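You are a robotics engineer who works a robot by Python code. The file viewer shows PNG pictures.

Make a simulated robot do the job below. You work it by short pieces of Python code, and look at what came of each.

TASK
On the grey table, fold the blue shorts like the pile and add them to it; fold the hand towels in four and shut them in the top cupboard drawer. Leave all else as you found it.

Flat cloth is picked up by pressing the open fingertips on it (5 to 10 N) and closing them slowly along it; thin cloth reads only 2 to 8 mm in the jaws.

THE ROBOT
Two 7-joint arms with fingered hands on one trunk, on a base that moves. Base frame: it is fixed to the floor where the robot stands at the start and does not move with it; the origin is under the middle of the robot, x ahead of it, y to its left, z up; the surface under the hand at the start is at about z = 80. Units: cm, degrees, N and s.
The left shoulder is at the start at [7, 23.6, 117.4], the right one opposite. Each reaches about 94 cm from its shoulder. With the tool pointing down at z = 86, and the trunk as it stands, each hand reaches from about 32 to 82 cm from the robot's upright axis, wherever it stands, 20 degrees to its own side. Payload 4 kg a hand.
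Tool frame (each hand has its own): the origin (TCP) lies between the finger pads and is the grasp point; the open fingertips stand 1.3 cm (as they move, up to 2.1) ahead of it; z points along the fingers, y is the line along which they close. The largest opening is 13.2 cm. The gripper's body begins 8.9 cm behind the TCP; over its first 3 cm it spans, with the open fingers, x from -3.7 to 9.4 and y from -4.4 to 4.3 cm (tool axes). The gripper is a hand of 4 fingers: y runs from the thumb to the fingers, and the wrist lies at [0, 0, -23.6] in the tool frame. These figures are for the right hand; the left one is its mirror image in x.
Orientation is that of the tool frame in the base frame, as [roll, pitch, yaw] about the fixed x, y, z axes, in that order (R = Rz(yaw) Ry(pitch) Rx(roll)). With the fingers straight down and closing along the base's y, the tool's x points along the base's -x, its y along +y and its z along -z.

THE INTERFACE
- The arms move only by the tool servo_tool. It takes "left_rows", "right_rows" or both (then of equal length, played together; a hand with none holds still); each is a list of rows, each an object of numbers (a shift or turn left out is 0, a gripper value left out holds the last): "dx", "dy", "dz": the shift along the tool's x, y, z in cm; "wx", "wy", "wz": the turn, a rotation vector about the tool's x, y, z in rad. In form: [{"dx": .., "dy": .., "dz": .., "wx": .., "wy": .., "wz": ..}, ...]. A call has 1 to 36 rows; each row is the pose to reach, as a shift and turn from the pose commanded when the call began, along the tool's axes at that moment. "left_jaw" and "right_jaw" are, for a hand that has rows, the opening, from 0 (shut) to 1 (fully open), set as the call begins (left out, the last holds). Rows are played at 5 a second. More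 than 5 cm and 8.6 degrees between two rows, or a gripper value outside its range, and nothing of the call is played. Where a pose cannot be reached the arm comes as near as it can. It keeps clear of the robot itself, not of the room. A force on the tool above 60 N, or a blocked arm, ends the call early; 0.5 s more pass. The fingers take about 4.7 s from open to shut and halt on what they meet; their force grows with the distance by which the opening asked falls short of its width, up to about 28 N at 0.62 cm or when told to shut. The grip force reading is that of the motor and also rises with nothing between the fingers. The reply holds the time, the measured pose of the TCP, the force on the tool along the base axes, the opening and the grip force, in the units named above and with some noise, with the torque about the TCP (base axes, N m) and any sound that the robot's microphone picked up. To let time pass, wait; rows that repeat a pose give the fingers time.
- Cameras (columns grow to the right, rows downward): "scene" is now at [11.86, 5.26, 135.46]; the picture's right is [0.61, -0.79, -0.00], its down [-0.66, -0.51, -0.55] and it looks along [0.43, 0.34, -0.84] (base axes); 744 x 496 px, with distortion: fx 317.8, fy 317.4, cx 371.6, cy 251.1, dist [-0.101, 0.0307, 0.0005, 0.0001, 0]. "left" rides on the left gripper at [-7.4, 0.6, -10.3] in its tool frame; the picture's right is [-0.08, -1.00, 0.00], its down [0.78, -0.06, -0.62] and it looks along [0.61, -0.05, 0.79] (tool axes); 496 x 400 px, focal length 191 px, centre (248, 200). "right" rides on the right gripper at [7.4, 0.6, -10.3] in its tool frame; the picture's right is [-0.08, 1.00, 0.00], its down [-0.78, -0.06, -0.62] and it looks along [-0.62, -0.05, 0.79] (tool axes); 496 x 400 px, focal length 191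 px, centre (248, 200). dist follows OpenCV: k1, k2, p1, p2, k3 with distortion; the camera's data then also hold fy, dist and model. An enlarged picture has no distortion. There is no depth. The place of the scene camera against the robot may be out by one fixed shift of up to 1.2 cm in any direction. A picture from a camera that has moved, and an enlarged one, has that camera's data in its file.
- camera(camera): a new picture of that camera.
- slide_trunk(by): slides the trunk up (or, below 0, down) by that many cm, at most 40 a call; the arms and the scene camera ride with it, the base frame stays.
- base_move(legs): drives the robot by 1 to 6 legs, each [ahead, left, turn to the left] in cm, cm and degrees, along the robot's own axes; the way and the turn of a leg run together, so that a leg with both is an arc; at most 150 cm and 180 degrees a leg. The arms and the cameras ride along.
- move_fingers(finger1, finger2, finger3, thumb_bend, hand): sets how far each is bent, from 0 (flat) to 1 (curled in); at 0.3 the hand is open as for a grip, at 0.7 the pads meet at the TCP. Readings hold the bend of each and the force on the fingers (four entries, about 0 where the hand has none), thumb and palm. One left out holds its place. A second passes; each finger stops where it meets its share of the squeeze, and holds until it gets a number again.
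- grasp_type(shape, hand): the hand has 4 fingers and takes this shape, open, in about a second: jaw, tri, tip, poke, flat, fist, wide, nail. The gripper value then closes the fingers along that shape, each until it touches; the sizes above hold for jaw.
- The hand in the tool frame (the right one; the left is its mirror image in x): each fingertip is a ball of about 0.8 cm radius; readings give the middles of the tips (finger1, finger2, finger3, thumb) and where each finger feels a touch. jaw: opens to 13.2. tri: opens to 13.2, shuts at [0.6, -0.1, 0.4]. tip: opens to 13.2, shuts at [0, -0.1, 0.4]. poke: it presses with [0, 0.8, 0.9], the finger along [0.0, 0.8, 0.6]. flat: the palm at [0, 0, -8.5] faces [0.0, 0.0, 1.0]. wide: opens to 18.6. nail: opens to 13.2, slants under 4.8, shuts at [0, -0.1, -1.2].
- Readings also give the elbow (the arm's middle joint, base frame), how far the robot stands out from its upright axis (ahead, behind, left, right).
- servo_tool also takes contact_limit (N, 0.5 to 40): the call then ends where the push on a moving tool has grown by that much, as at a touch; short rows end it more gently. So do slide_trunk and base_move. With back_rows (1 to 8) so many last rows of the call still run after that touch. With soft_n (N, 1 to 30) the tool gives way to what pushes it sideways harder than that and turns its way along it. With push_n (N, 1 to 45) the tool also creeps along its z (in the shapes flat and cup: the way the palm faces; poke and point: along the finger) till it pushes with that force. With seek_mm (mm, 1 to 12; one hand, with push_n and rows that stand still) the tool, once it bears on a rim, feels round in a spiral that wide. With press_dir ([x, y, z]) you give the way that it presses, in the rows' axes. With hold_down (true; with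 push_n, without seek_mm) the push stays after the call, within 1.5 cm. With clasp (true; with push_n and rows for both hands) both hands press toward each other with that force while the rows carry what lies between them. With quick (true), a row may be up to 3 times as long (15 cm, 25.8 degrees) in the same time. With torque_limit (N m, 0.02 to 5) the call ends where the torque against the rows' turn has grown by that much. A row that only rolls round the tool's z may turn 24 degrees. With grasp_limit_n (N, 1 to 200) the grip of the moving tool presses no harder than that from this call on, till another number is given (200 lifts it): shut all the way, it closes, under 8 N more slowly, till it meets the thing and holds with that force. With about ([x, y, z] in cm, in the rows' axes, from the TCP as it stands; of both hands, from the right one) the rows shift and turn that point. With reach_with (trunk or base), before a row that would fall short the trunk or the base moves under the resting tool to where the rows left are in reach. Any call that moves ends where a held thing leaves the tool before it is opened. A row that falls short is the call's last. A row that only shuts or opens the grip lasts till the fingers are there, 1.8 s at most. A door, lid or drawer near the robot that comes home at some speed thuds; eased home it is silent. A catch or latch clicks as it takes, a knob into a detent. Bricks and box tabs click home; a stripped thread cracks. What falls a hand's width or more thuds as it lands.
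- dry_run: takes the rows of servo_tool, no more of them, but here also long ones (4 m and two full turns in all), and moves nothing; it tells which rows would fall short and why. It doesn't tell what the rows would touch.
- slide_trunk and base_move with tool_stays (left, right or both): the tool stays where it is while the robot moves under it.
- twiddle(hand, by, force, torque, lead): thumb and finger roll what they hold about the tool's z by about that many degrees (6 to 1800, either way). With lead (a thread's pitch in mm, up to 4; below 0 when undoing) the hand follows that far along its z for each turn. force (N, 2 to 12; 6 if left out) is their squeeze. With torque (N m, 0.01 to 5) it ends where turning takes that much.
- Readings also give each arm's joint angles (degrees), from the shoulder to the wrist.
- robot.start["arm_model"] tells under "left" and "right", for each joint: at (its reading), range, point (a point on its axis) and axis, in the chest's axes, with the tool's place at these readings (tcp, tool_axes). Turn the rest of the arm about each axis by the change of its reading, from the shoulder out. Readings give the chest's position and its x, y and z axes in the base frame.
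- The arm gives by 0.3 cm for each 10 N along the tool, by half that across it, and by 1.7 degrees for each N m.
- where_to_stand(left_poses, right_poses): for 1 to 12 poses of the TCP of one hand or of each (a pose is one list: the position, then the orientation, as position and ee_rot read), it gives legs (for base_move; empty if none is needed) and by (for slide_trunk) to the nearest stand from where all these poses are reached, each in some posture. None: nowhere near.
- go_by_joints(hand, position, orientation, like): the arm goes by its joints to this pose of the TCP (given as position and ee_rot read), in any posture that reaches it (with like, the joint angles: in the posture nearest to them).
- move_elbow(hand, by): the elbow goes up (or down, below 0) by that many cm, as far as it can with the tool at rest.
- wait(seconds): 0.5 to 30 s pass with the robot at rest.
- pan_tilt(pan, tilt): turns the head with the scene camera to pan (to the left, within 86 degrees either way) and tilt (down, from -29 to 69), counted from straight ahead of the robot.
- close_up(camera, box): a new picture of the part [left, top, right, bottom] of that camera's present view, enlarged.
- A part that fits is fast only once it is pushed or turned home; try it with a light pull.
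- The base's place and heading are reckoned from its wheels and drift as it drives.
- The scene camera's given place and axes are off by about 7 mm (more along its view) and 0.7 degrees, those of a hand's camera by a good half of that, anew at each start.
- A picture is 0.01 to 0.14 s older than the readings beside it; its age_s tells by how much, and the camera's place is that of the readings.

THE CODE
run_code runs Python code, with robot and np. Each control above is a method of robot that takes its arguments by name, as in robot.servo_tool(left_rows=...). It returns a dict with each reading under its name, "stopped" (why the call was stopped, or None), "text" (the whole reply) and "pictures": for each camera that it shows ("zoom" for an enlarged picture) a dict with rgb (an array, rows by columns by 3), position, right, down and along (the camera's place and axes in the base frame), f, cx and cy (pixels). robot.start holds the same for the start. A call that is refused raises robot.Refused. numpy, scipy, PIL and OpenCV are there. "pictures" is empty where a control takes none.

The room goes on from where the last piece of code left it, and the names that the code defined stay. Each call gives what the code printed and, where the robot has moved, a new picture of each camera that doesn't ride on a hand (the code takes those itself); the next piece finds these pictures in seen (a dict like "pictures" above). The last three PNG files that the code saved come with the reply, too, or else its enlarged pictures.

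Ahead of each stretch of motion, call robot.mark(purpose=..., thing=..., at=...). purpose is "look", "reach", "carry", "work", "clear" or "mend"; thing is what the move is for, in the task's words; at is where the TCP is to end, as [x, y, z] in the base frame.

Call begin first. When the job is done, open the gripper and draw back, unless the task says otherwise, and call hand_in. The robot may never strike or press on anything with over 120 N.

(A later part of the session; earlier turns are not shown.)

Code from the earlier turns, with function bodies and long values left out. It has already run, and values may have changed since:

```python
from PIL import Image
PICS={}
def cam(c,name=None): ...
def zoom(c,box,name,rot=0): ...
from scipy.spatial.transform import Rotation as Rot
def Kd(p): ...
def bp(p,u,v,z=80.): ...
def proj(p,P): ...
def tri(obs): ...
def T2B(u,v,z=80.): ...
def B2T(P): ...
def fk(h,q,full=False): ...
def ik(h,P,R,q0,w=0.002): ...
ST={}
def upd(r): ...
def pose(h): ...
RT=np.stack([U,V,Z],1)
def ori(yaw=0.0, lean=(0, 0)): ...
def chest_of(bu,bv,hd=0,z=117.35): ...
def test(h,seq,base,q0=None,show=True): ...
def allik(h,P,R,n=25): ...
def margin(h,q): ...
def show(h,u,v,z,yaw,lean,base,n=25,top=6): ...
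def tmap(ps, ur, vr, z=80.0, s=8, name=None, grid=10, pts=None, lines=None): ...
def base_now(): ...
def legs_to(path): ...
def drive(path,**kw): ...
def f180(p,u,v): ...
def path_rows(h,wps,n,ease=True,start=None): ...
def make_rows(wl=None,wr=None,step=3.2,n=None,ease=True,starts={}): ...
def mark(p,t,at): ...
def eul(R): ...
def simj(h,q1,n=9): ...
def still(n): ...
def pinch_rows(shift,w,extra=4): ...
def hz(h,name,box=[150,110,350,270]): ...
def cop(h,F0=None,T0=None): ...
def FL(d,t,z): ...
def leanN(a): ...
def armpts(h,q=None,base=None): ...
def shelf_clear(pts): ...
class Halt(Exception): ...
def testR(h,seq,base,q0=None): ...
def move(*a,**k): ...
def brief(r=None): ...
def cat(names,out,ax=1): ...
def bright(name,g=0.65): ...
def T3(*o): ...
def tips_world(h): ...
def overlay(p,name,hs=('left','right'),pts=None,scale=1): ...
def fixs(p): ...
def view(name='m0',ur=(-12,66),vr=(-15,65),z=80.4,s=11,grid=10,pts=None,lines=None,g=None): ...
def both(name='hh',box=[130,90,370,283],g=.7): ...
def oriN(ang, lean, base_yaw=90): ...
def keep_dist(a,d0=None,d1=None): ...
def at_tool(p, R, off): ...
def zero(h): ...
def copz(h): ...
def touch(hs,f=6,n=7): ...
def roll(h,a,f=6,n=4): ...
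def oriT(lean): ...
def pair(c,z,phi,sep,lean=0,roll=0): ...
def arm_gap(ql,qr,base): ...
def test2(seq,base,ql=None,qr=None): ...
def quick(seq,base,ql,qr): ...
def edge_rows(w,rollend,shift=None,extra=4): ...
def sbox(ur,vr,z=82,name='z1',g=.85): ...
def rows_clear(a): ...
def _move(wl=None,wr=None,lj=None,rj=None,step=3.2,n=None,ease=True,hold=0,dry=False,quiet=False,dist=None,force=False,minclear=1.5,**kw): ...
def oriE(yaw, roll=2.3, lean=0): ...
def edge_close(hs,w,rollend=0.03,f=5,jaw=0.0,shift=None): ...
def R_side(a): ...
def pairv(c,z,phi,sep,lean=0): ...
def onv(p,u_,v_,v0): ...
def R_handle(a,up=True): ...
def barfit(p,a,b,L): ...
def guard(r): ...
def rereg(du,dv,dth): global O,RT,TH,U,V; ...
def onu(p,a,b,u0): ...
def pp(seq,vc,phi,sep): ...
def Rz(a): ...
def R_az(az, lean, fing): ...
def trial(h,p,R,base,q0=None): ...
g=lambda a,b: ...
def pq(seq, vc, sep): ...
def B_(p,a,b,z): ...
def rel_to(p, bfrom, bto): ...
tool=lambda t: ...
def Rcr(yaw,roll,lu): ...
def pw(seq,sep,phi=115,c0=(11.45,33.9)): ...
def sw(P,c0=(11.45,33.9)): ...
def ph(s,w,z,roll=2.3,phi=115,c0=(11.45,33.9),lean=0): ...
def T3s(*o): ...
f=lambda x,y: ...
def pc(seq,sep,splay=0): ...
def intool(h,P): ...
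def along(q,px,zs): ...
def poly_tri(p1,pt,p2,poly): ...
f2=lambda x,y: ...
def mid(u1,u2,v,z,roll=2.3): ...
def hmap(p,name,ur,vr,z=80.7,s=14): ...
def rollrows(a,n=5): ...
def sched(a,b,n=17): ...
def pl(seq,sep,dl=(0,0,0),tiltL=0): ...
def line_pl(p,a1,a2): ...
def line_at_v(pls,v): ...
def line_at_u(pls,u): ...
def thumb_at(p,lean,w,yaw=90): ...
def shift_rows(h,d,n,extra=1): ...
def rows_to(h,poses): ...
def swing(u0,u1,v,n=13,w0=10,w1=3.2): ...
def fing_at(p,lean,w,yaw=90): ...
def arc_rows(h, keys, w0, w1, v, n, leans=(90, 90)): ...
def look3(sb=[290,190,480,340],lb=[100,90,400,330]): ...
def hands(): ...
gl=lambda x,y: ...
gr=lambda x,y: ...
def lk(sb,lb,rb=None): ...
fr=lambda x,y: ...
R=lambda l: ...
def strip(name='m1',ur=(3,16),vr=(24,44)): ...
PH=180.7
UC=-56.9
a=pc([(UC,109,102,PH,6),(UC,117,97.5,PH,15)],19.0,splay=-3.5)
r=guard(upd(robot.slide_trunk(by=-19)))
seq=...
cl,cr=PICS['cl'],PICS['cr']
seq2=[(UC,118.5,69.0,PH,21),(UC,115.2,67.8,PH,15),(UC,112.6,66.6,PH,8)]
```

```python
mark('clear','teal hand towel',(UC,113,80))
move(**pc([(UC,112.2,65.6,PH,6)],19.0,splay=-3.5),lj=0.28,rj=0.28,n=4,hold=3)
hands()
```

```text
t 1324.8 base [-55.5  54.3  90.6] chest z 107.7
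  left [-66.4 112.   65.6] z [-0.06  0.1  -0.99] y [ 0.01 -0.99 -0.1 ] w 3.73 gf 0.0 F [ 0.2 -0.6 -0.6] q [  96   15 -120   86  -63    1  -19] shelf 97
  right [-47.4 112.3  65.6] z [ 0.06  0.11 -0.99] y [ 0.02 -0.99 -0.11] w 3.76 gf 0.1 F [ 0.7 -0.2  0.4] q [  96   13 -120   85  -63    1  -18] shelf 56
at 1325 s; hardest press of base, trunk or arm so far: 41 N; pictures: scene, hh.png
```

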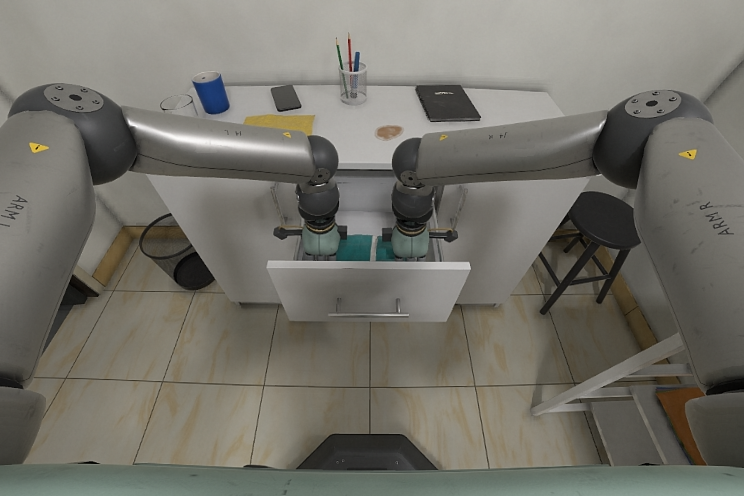

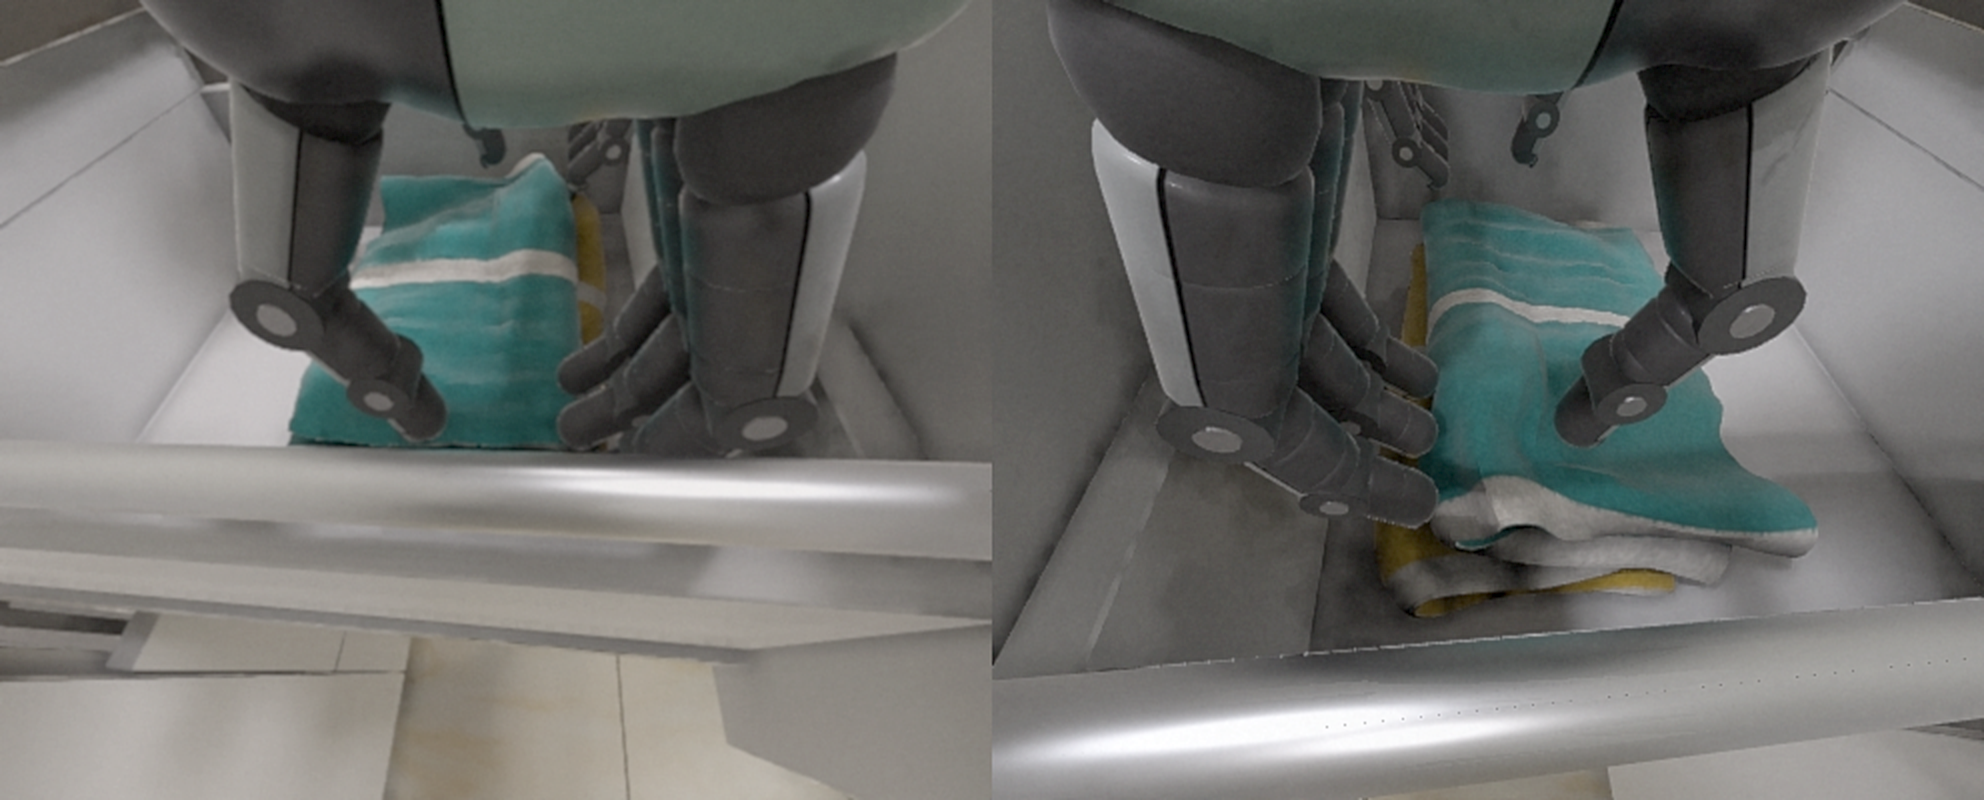

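```python
move(**pc([(UC,112.0,70,PH,5),(UC,112.5,80,PH,3)],19.0,splay=-3.5),step=2.2)
hands()
cl,cr=PICS['cl'],PICS['cr']
tmap([cl],(-76,-36),(98,140),z=62,s=16,name='ma',grid=5); tmap([cr],(-76,-36),(98,140),z=62,s=16,name='mb',grid=5)
Image.fromarray(np.hstack([np.array(Image.open('ma.png')),np.array(Image.open('mb.png'))])).save('mab.png')
q=zoom('scene',[290,180,450,287],'z1'); bright('z1',.9)
Image.open('hh.png').save('hh2.png')
```

```text
t 1327.1 base [-55.5  54.3  90.6] chest z 107.7
  left [-66.5 112.4  80. ] z [-0.06  0.06 -1.  ] y [ 0.01 -1.   -0.06] w 3.73 gf 0.1 F [ 0.3 -0.6 -0.6] q [ 112   16 -118   89  -71   17  -19] shelf 92
  right [-47.5 112.7  80. ] z [ 0.06  0.06 -1.  ] y [ 0.02 -1.   -0.05] w 3.76 gf 0.2 F [ 0.6 -0.4  0.2] q [ 112   14 -118   88  -71   18  -18] shelf 53
at 1327 s; hardest press of base, trunk or arm so far: 41 N; pictures: scene, mab.png, z1.png, hh2.png
```

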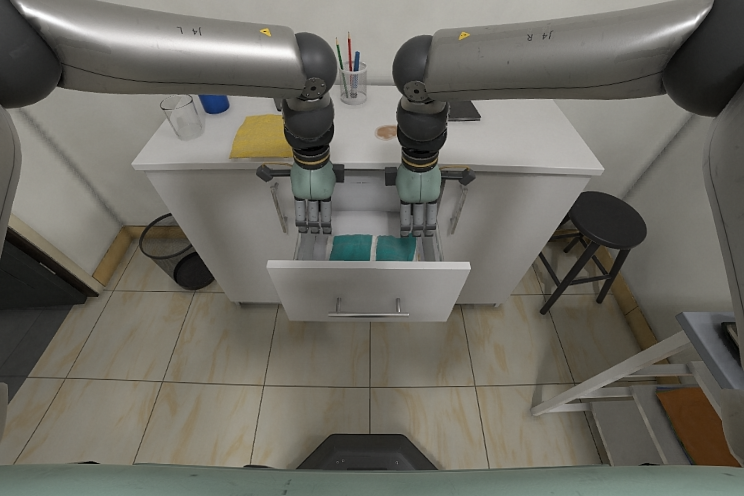

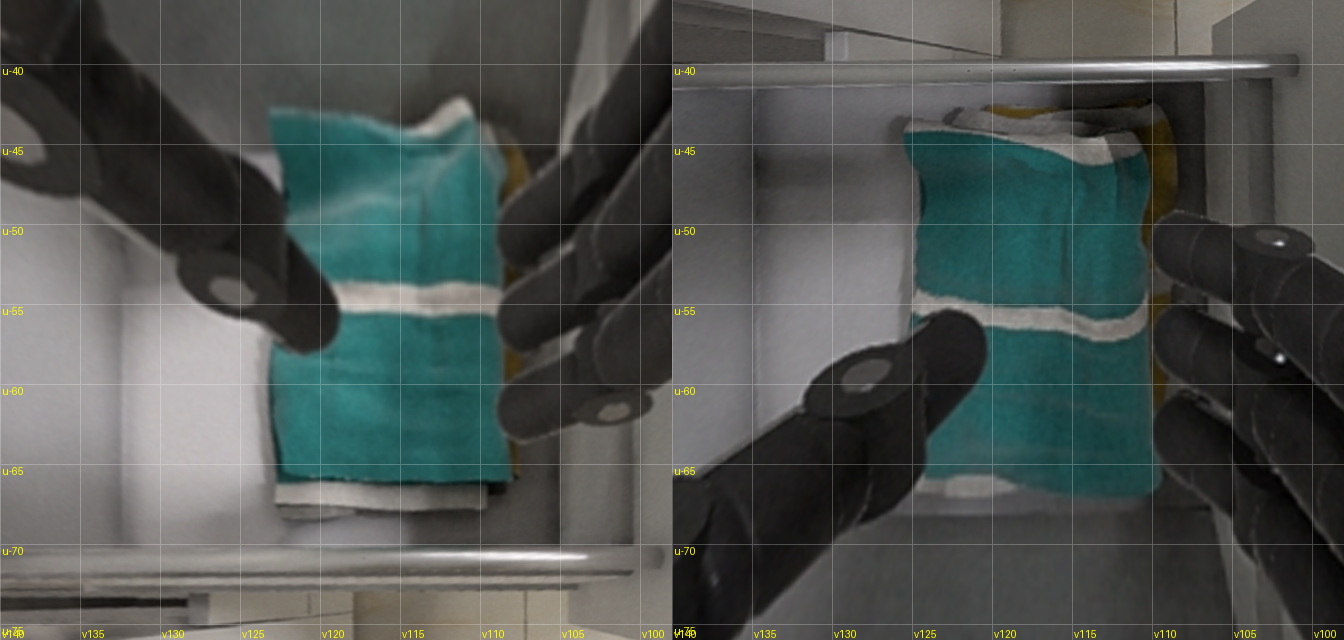

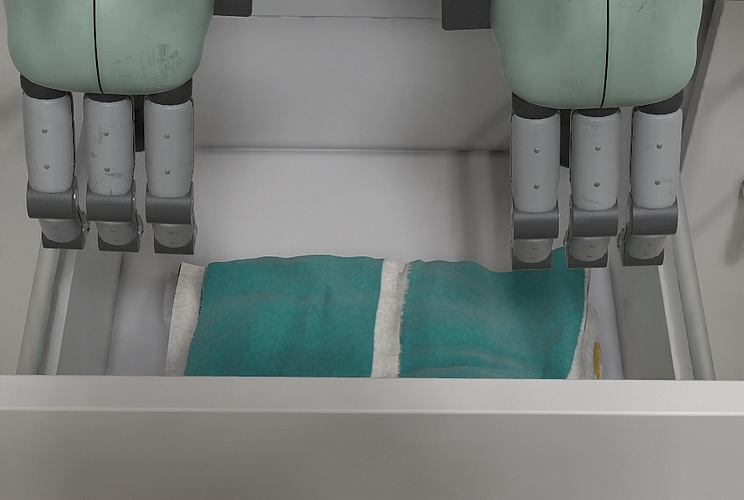

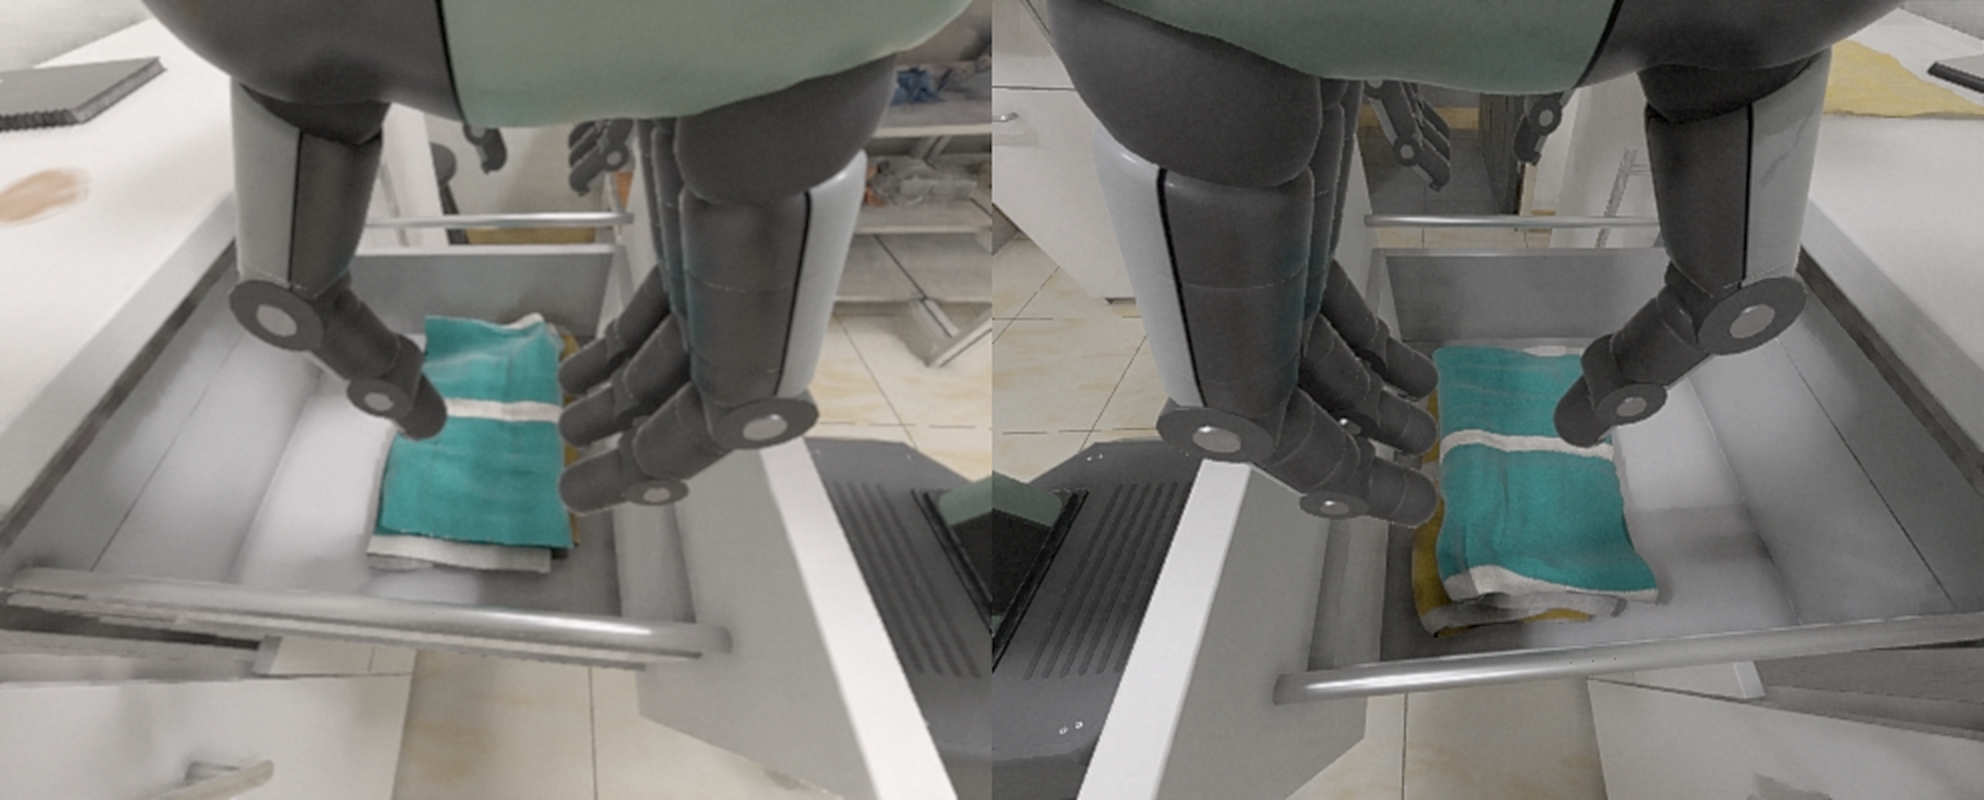

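```python
mark('clear','teal hand towel',(-56,102,103))
r=guard(upd(robot.slide_trunk(by=19)))
mark('reach','red hand towel',(34,-12,90))
move(wl=[((-76,102,100),ori(180,(0,0)))],wr=[((-35,102,100),ori(180,(0,0)))],step=2.6)
drive([(-57,24,44),(-42,-10,0)],contact_limit=15)
r=upd(robot.pan_tilt(pan=-5,tilt=45))
view('m0',ur=(-5,66),vr=(-45,25),s=12,grid=5,g=.8,z=80.3)
```

```text
t 1332.3 base [-55.5  54.3  90.6] chest z 126.7
  left [-76.  102.  100.1] z [-0. -0. -1.] y [ 0. -1.  0.] w 3.73 gf 0.0 F [-0.1 -0.5 -0.8] q [ 118   40 -117  116  -73   15  -17] shelf 99
  right [-35.  101.9 100.1] z [ 0.  0. -1.] y [-0.01 -1.   -0.  ] w 3.76 gf 0.1 F [ 0.7 -0.5  0.4] q [ 119   42 -118  118  -73   14  -15] shelf 36
t 1346.8 base [-41.2 -10.4  -0.5] chest z 126.7
  left [  6.6   9.2 100.2] z [-0.  0. -1.] y [-1.    0.02  0.  ] w 3.73 gf 0.1 F [-0.1 -0.1 -1. ] q [ 118   40 -117  116  -73   15  -17] shelf 21
  right [  5.6 -31.7 100.1] z [-0. -0. -1.] y [-1.    0.03  0.  ] w 3.76 gf 0.1 F [-0.6 -0.6  0.3] q [ 119   42 -118  118  -73   14  -15] shelf 22
at 1348 s; hardest press of base, trunk or arm so far: 41 N; pictures: scene, m0.png
```

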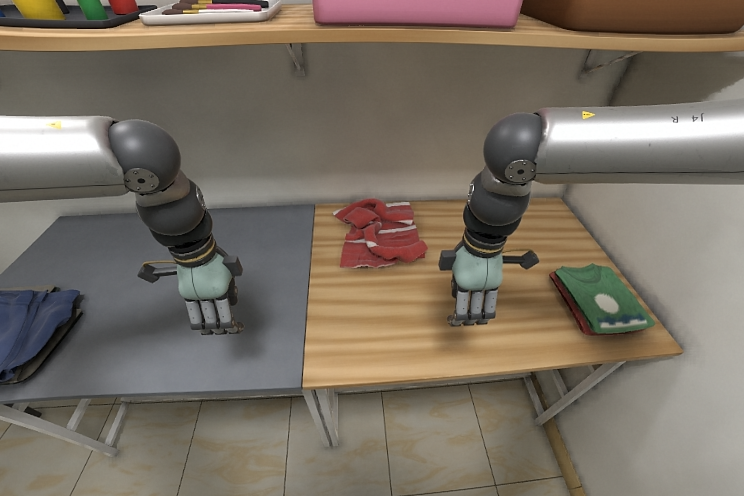

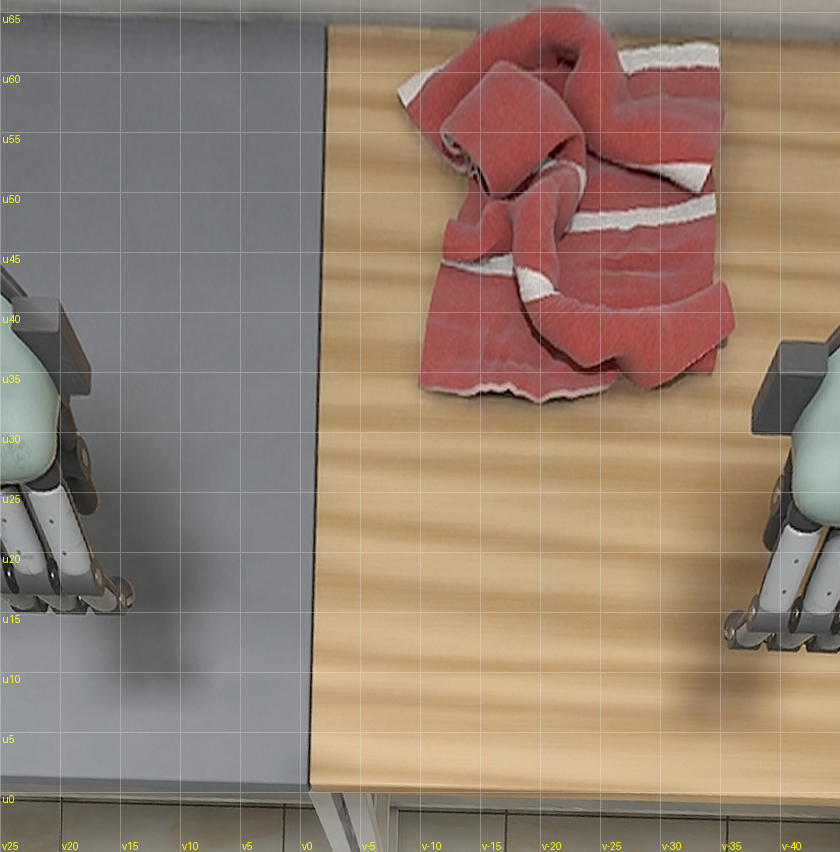

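```python
q=fixs(zoom('scene',[322,190,442,275],'z1')); PICS['z1']=q
Image.open('z1.png').resize((1488,1000),Image.LANCZOS).save('z1.png'); bright('z1',.85)
ps=fixs(cam('scene'))
print([B2T(bp(ps,*q,z=80)).round(1) for q in [(303,386),(315,205),(681,350),(0,399)]])
hands()
```

```text
[array([ 0.9, -1. , 80. ]), array([63.7, -2.2, 80. ]), array([ -1.2, -90.5,  80. ]), array([ 3. , 63.3, 80. ])]
at 1348 s; hardest press of base, trunk or arm so far: 41 N; pictures: z1.png, hh.png
```

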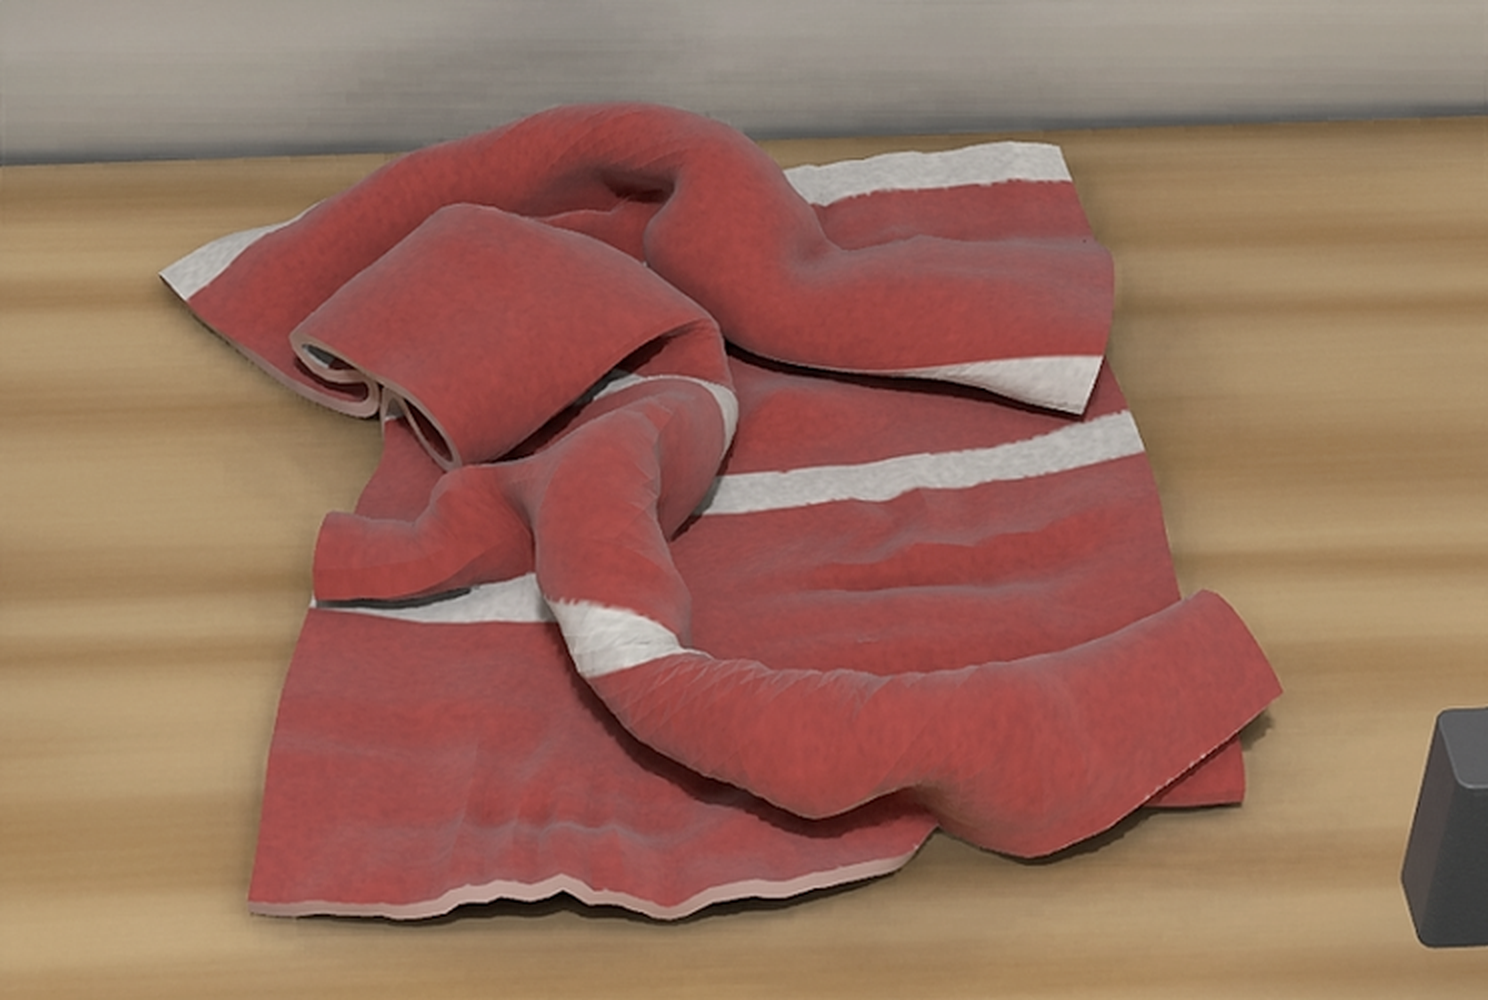

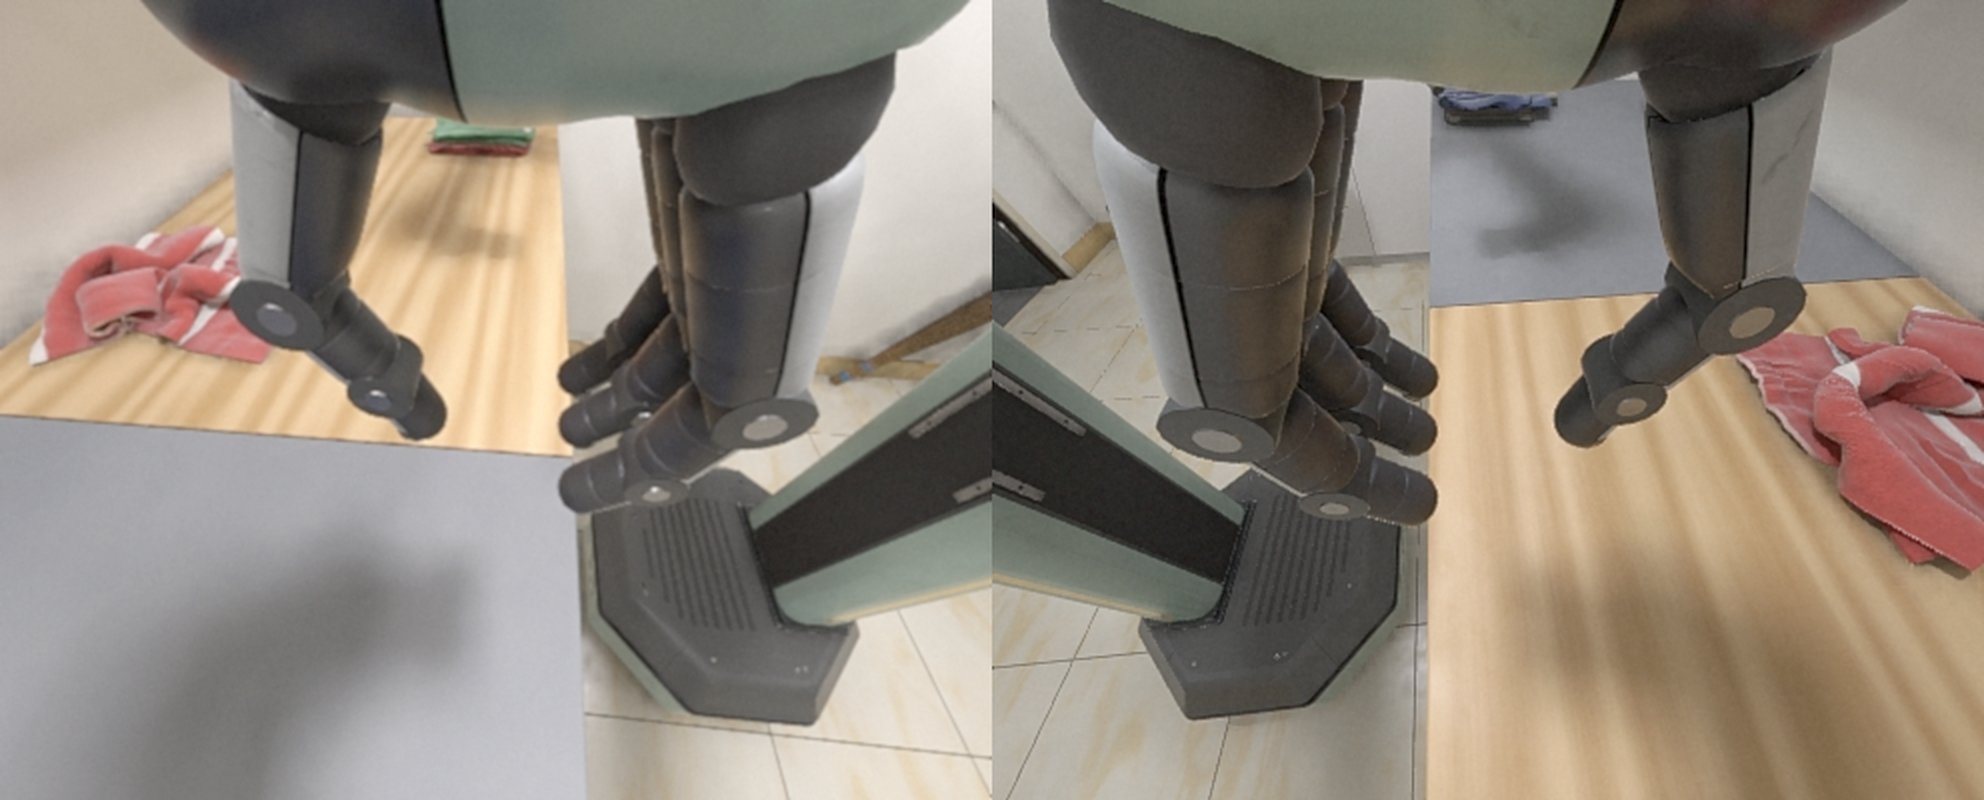

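```python
rereg(0.8,-0.9,-1.4); print(np.round(base_now(),1))
z1=PICS['z1']; cl,cr=PICS['cl'],PICS['cr']
print('corner',B2T(bp(z1,125,452,z=80.4)).round(1),B2T(bp(cl,*f2(262,362),z=80.4)).round(1),B2T(bp(cr,*fr(1738,355),z=80.4)).round(1))
for q in [(205,453),(280,440),(335,452),(155,305),(280,312),(320,380)]: print(q,B2T(bp(z1,*q,z=80.4)).round(1))
for yaw in (-90,):
    wr=[((14,-26,97),ori(35,(0,0))),((26,-17,92),ori(-30,(0,0))),((36.5,-12.3,85),ori(yaw,(0,0))),((36.5,-12.3,81.8),ori(yaw,(0,0)))]
    move(wr=wr,step=3,dry=True)
def wts(h,poses):
    L=[list(map(float,T2B(*p)))+list(map(float,Rot.from_matrix(R).as_euler('xyz',degrees=True))) for p,R in poses]
    r=robot.where_to_stand(**{h+'_poses':L}); print(r['text'])
wts('right',[((36.5,-12.3,81.5),ori(-90,(0,0)))])
```

```text
[-41.7 -10.5   0.9]
corner [33.1 -8.2 80.4] [31.8 -8.4 80.4] [ 34.8 -10.9  80.4]
(205, 453) [ 32.8 -12.   80.4]
(280, 440) [ 33.4 -15.7  80.4]
(335, 452) [ 32.4 -18.3  80.4]
(155, 305) [43.3 -9.9 80.4]
(280, 312) [ 42.3 -16.3  80.4]
(320, 380) [ 37.3 -17.9  80.4]
dry 36 shelf 6.5 ['right hand would fall short: row 26, 27, 28, 29, 30, 31, 32, 33, 34, 35, 36 (row 26: joint 3 at its end (1 is at the shoulder); short by 0.6 cm and 2.0 degrees; no clear posture reaches the last pose from here; it does with the base 10.0 cm ahead and 0.0 to the left and the trunk moved by -15.0; with reach_with the robot looks for a place from which the rows are in reach)']
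legs: [[15.0, 7.5, 0.0], [0.0, 0.0, 15.0]]
by: 0.0
at 1348 s; hardest press of base, trunk or arm so far: 41 N; pictures: scene
```

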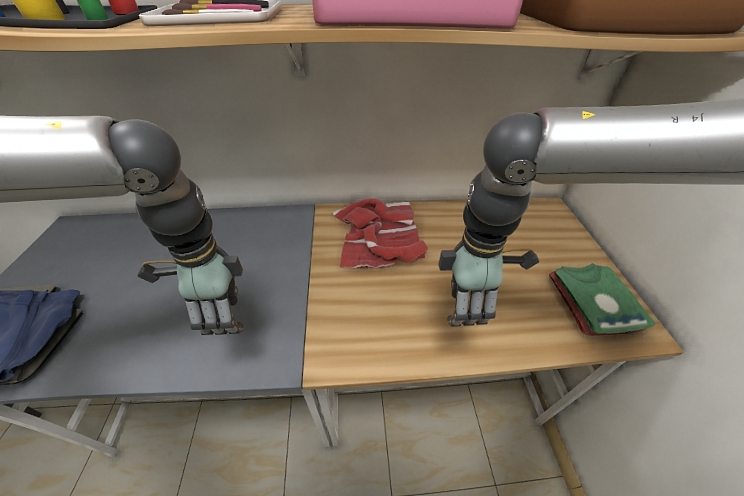

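```python
print(ST['stands out'])
def rel(w,b2,dz=0):
    b=base_now(); out=[]
    Rr=Rot.from_euler('z',b[2]-b2[2],degrees=True).as_matrix()
    for p,R in w:
        d=np.array([p[0]-b2[0],p[1]-b2[1],p[2]-dz]); q=Rr@d+np.array([b[0],b[1],0])
        out.append((tuple(q),RT@Rr@RT.T@R))
    return out
for b2,dz in [((-35,2,0),0),((-35,2,0),-12),((-34,-2,12),0),((-34,-2,12),-12),((-35,5,-10),-12),((-36,-6,20),-8)]:
    tg=rel([((35.8,-12.3,85),ori(-90,(0,0))),((35.8,-12.3,81.5),ori(-90,(0,0)))],b2,dz)
    p0=B2T(pose('right')[0]); mid=(tuple((p0+np.array(tg[0][0]))/2+[0,0,2]),ori(0,(0,0)))
    a=make_rows(None,[mid]+tg,4.5)
    rows=a['right_rows']; rows=rows[-1::-2][::-1] if len(rows)>36 else rows
    r=robot.dry_run(right_rows=rows); print(b2,dz,len(rows),[l for l in r['text'].split('\n') if 'fingertips at' not in l])
```

```text
[55.0, 29.0, 52.0, 52.0]
(-35, 2, 0) 0 25 ['every row is in reach']
(-35, 2, 0) -12 25 ['every row is in reach']
(-34, -2, 12) 0 27 ['right hand would fall short: row 24, 25, 26, 27 (row 24: joint 3, 7 at its end (1 is at the shoulder); short by 0.2 cm and 39.0 degrees; another posture of the arm reaches the last pose; with reach_with the robot looks for a place from which the rows are in reach)']
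(-34, -2, 12) -12 27 ['right hand would fall short: row 24, 25, 26, 27 (row 24: joint 3, 7 at its end (1 is at the shoulder); short by 0.1 cm and 40.0 degrees; another posture of the arm reaches the last pose; with reach_with the robot looks for a place from which the rows are in reach)']
(-35, 5, -10) -12 24 ['right hand would fall short: row 20, 21, 22, 23, 24 (row 20: joint 3 at its end (1 is at the shoulder); short by 0.9 cm and 4.0 degrees; another posture of the arm reaches the last pose; with reach_with the robot looks for a place from which the rows are in reach)']
(-36, -6, 20) -8 28 ['right hand would fall short: row 24, 25, 26, 27, 28 (row 24: joint 3, 7 at its end (1 is at the shoulder); short by 0.2 cm and 46.0 degrees; another posture of the arm reaches the last pose; with reach_with the robot looks for a place from which the rows are in reach)']
at 1348 s; hardest press of base, trunk or arm so far: 41 N; pictures: scene
```

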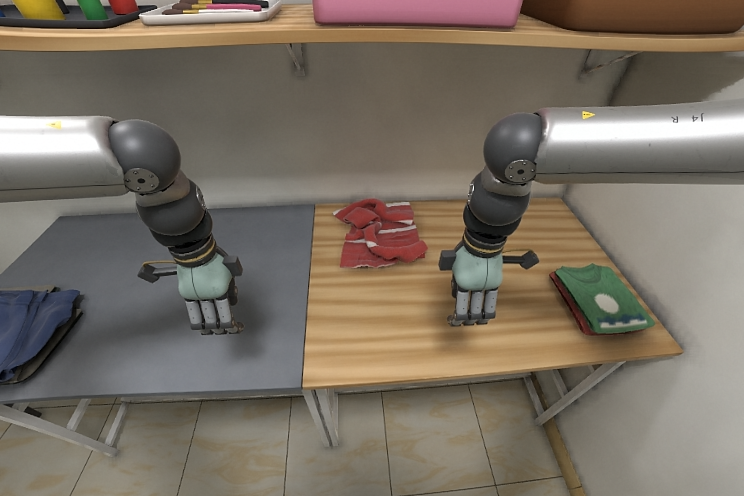

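```python
mark('reach','red hand towel',(36,-12.3,81.7))
drive([(-35,2,0)],contact_limit=15)
wr=[((18,-17,96),ori(30,(0,0))),((28,-13.5,91),ori(-35,(0,0))),((35.6,-12.5,86.5),ori(-88,(0,0)))]
move(wr=wr,step=3,dry=True)
move(wr=wr,step=3,rj=0.37)
hands()
```

```text
t 1351.3 base [-35.3   1.6  -0.4] chest z 126.7
  left [ 12.6  21.6 100.2] z [-0.  0. -1.] y [-1.    0.02  0.  ] w 3.73 gf 0.1 F [-0.3  0.2 -0.8] q [ 118   40 -117  116  -73   15  -17] shelf 15
  right [ 11.9 -19.4 100.1] z [-0. -0. -1.] y [-1.    0.02  0.  ] w 3.76 gf 0.1 F [-0.3 -0.6  0.2] q [ 119   42 -118  118  -73   14  -15] shelf 16
dry 35 shelf 5.5 ['every row is in reach']
t 1358.9 base [-35.3   1.6  -0.3] chest z 126.7
  left [ 12.7  21.7 100.1] z [-0.  0. -1.] y [-1.    0.02  0.  ] w 3.73 gf 0.1 F [-0.  -0.4 -0.8] q [ 118   40 -117  116  -73   15  -17] shelf 15
  right [ 35.9 -12.3  86.5] z [ 0.  0. -1.] y [1.   0.04 0.  ] w 4.88 gf 0.0 F [-0.4 -0.4  0.3] q [  86   -7 -134   17  -69   39  121] shelf 10
at 1359 s; hardest press of base, trunk or arm so far: 41 N; pictures: scene, hh.png
```

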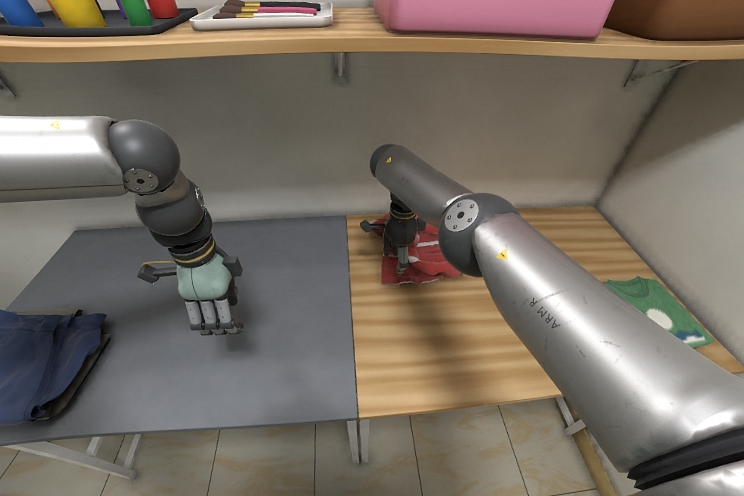

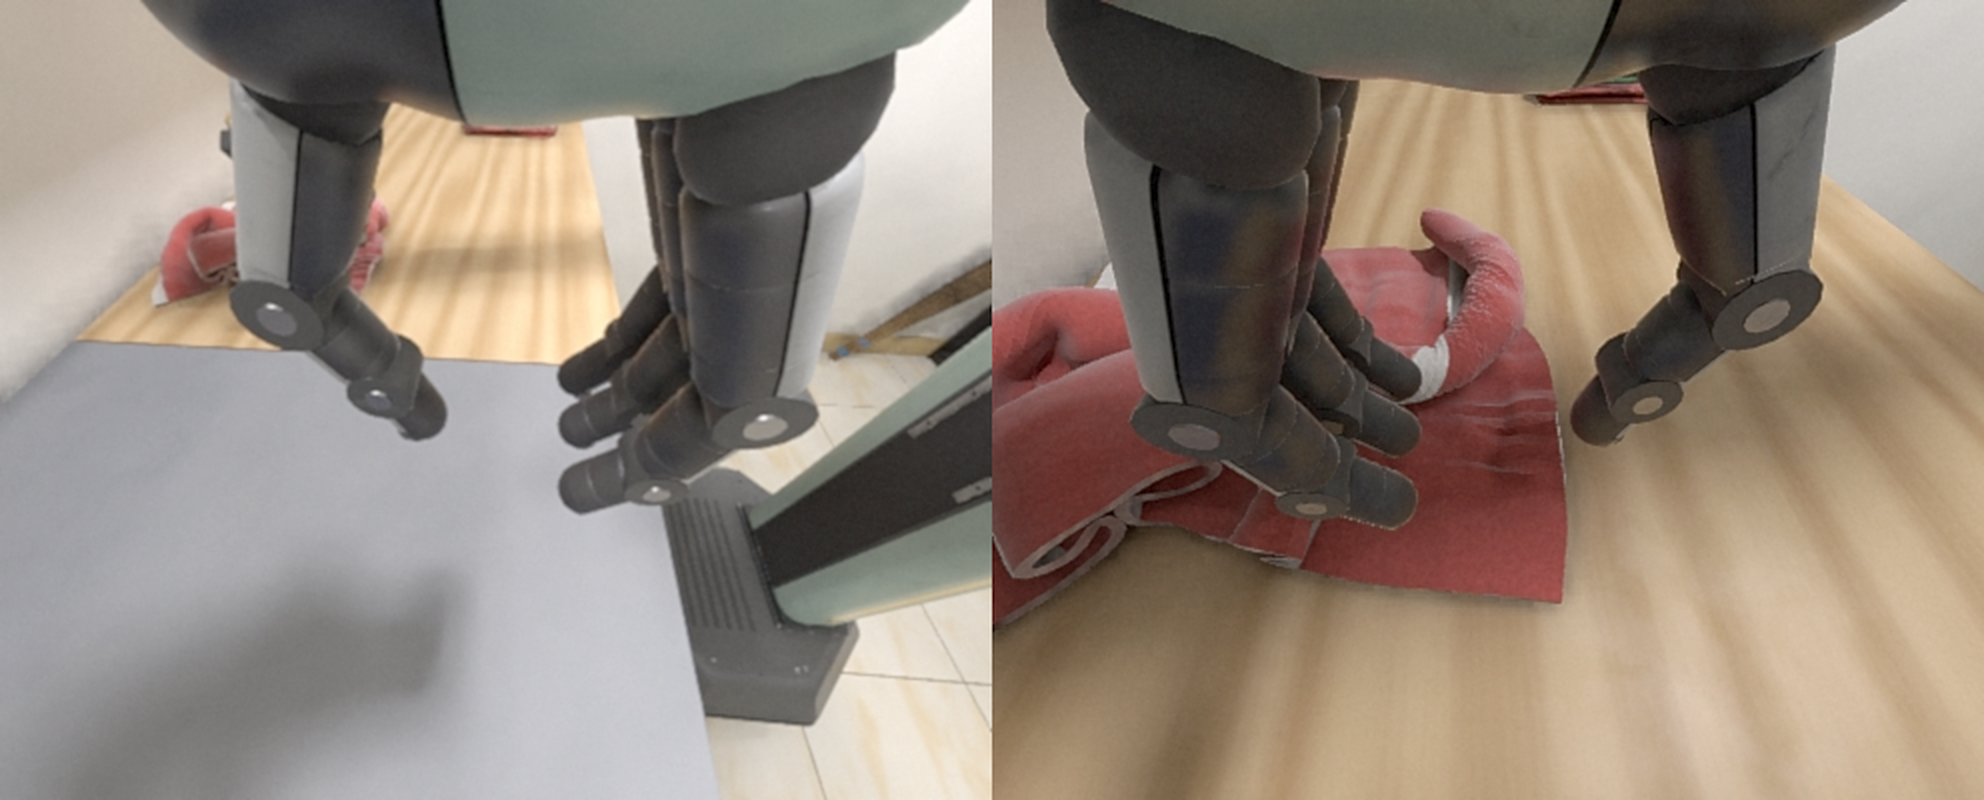

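```python
cr=PICS['cr']
tmap([cr],(26,48),(-24,-2),z=80.5,s=30,name='ma',grid=1); bright('ma',.8)
view('mb',ur=(26,48),vr=(-24,-2),s=30,grid=1,z=80.5)
Image.fromarray(np.hstack([np.array(Image.open('ma.png')),np.array(Image.open('mb.png'))])).save('mab.png')
print(ST['right_fingertips'])
move(wr=[((36.3,-12.3,81.3),ori(-88,(0,0)))],dry=True)
```

```text
[[2.28, 3.17, 0.49], [-0.01, 3.23, 0.53], [-2.34, 3.26, 0.47], [0.04, -3.41, 0.35]]
dry 4 shelf 11.6 ['right hand would fall short: row 4 (row 4: joint 3 at its end (1 is at the shoulder); short by 1.3 cm and 0.0 degrees; another posture of the arm reaches the last pose; with reach_with the robot looks for a place from which the rows are in reach)']
at 1359 s; hardest press of base, trunk or arm so far: 41 N; pictures: scene, ma.png, mb.png, mab.png
```

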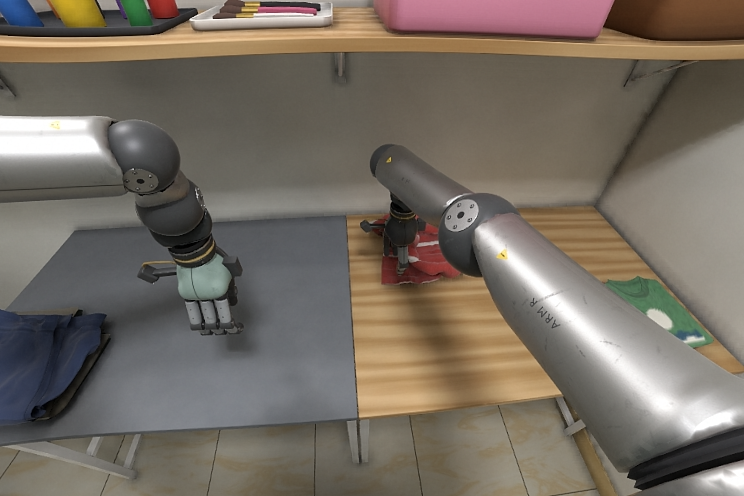

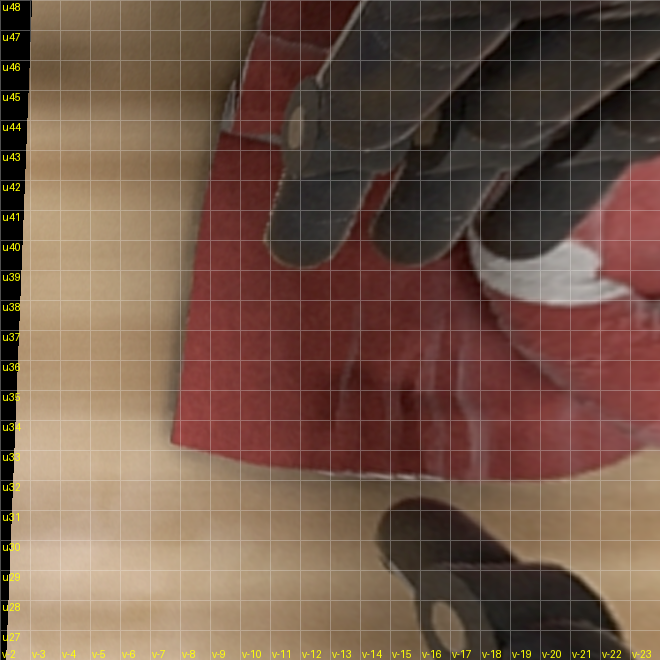

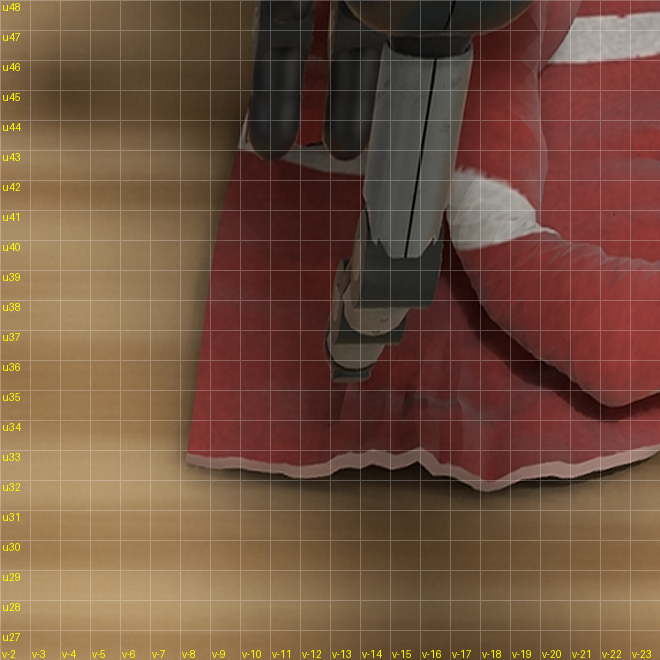

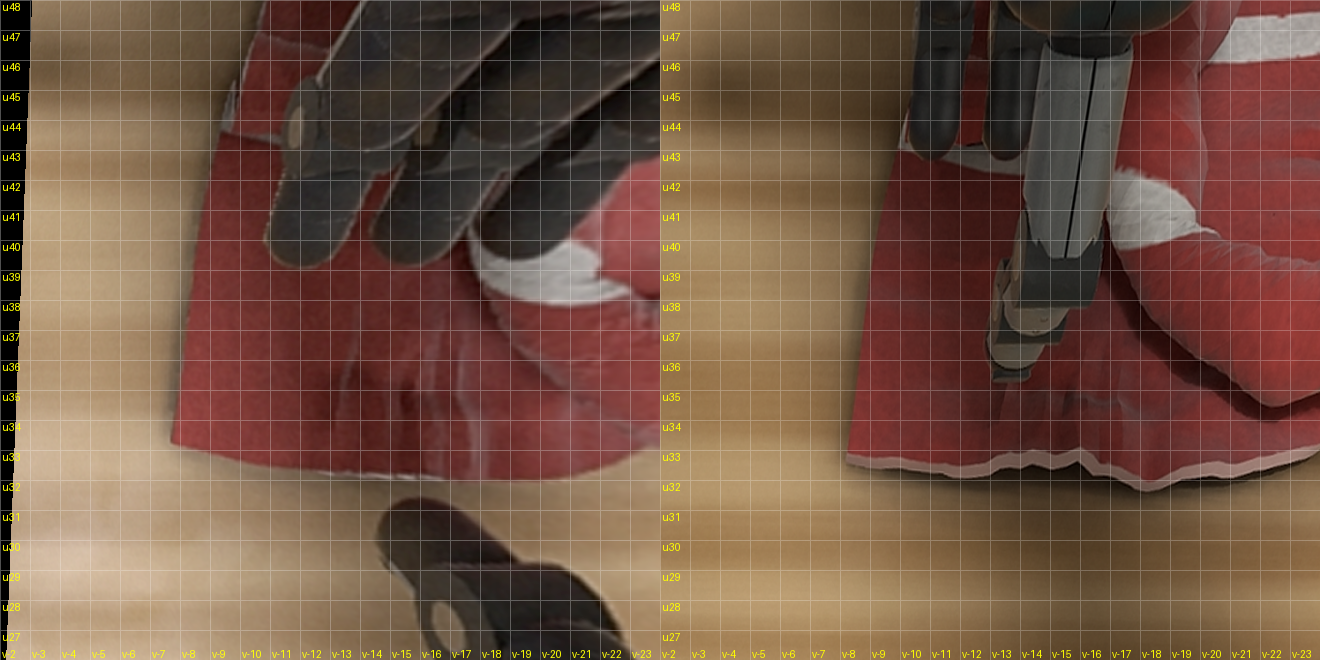

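```python
r=guard(upd(robot.slide_trunk(by=-14,tool_stays='both'))); brief(r)
w=[((36.5,-12.5,82.4),oriE(-95,-1.5))]
move(wr=w+[((38.4,-12.7,81.3),oriE(-95,-1.5))],dry=True)
move(wr=w,step=1.6)
touch(['right'],6,7)
both('hh',box=[120,100,380,310])
```

```text
t 1361.6 base [-35.3   1.6  -0.3] chest z 112.9
  left [ 12.7  21.7 100.2] z [-0.  0. -1.] y [-1.    0.02  0.  ] w 3.73 gf 0.0 F [-0.3  0.2 -0.7] q [ 132   38 -112  112  -84   32  -22] shelf 17
  right [ 35.9 -12.4  86.6] z [ 0. -0. -1.] y [1.   0.04 0.  ] w 4.88 gf 0.0 F [-0.4 -0.7  0.3] q [  99   -6 -130   21  -84   41  113] shelf 10
dry 5 shelf 12.1 ['every row is in reach']
t 1363.7 base [-35.3   1.6  -0.3] chest z 112.7
  left [ 12.7  21.7 100.1] z [-0.  0. -1.] y [-1.    0.02  0.  ] w 3.73 gf 0.0 F [-0.  -0.1 -0.4] q [ 132   38 -112  112  -84   32  -22] shelf 17
  right [ 36.3 -12.6  82.4] z [ 0.02 -0.   -1.  ] y [ 1.   -0.09  0.02] w 4.88 gf 0.1 F [-0.4 -0.4  0.3] q [  98   -1 -125   30  -77   33  128] shelf 14
t 1365.6 base [-35.3   1.6  -0.3] chest z 112.7
  left [ 12.7  21.7 100.1] z [-0.  0. -1.] y [-1.    0.02  0.  ] w 3.73 gf 0.1 F [-0.1 -0.2 -0.6] q [ 132   38 -112  112  -84   32  -22] shelf 17
  right [ 36.3 -12.7  81.5] z [ 0.02 -0.   -1.  ] y [ 1.   -0.09  0.02] w 4.82 gf 0.1 F [-0.8 -0.6  6.6] q [  97   -1 -125   30  -76   32  128] shelf 14
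right cop (array([-0.2, -0.2, -6.3]), array([-7.,  7.,  0.]), np.float64(1.1), np.float64(1.1)) [[2.28, 3.17, 0.49], [-0.01, 3.23, 0.53], [-2.29, 3.22, 0.49], [0.04, -3.41, 0.35]]
at 1366 s; hardest press of base, trunk or arm so far: 41 N; pictures: scene, hh.png
```

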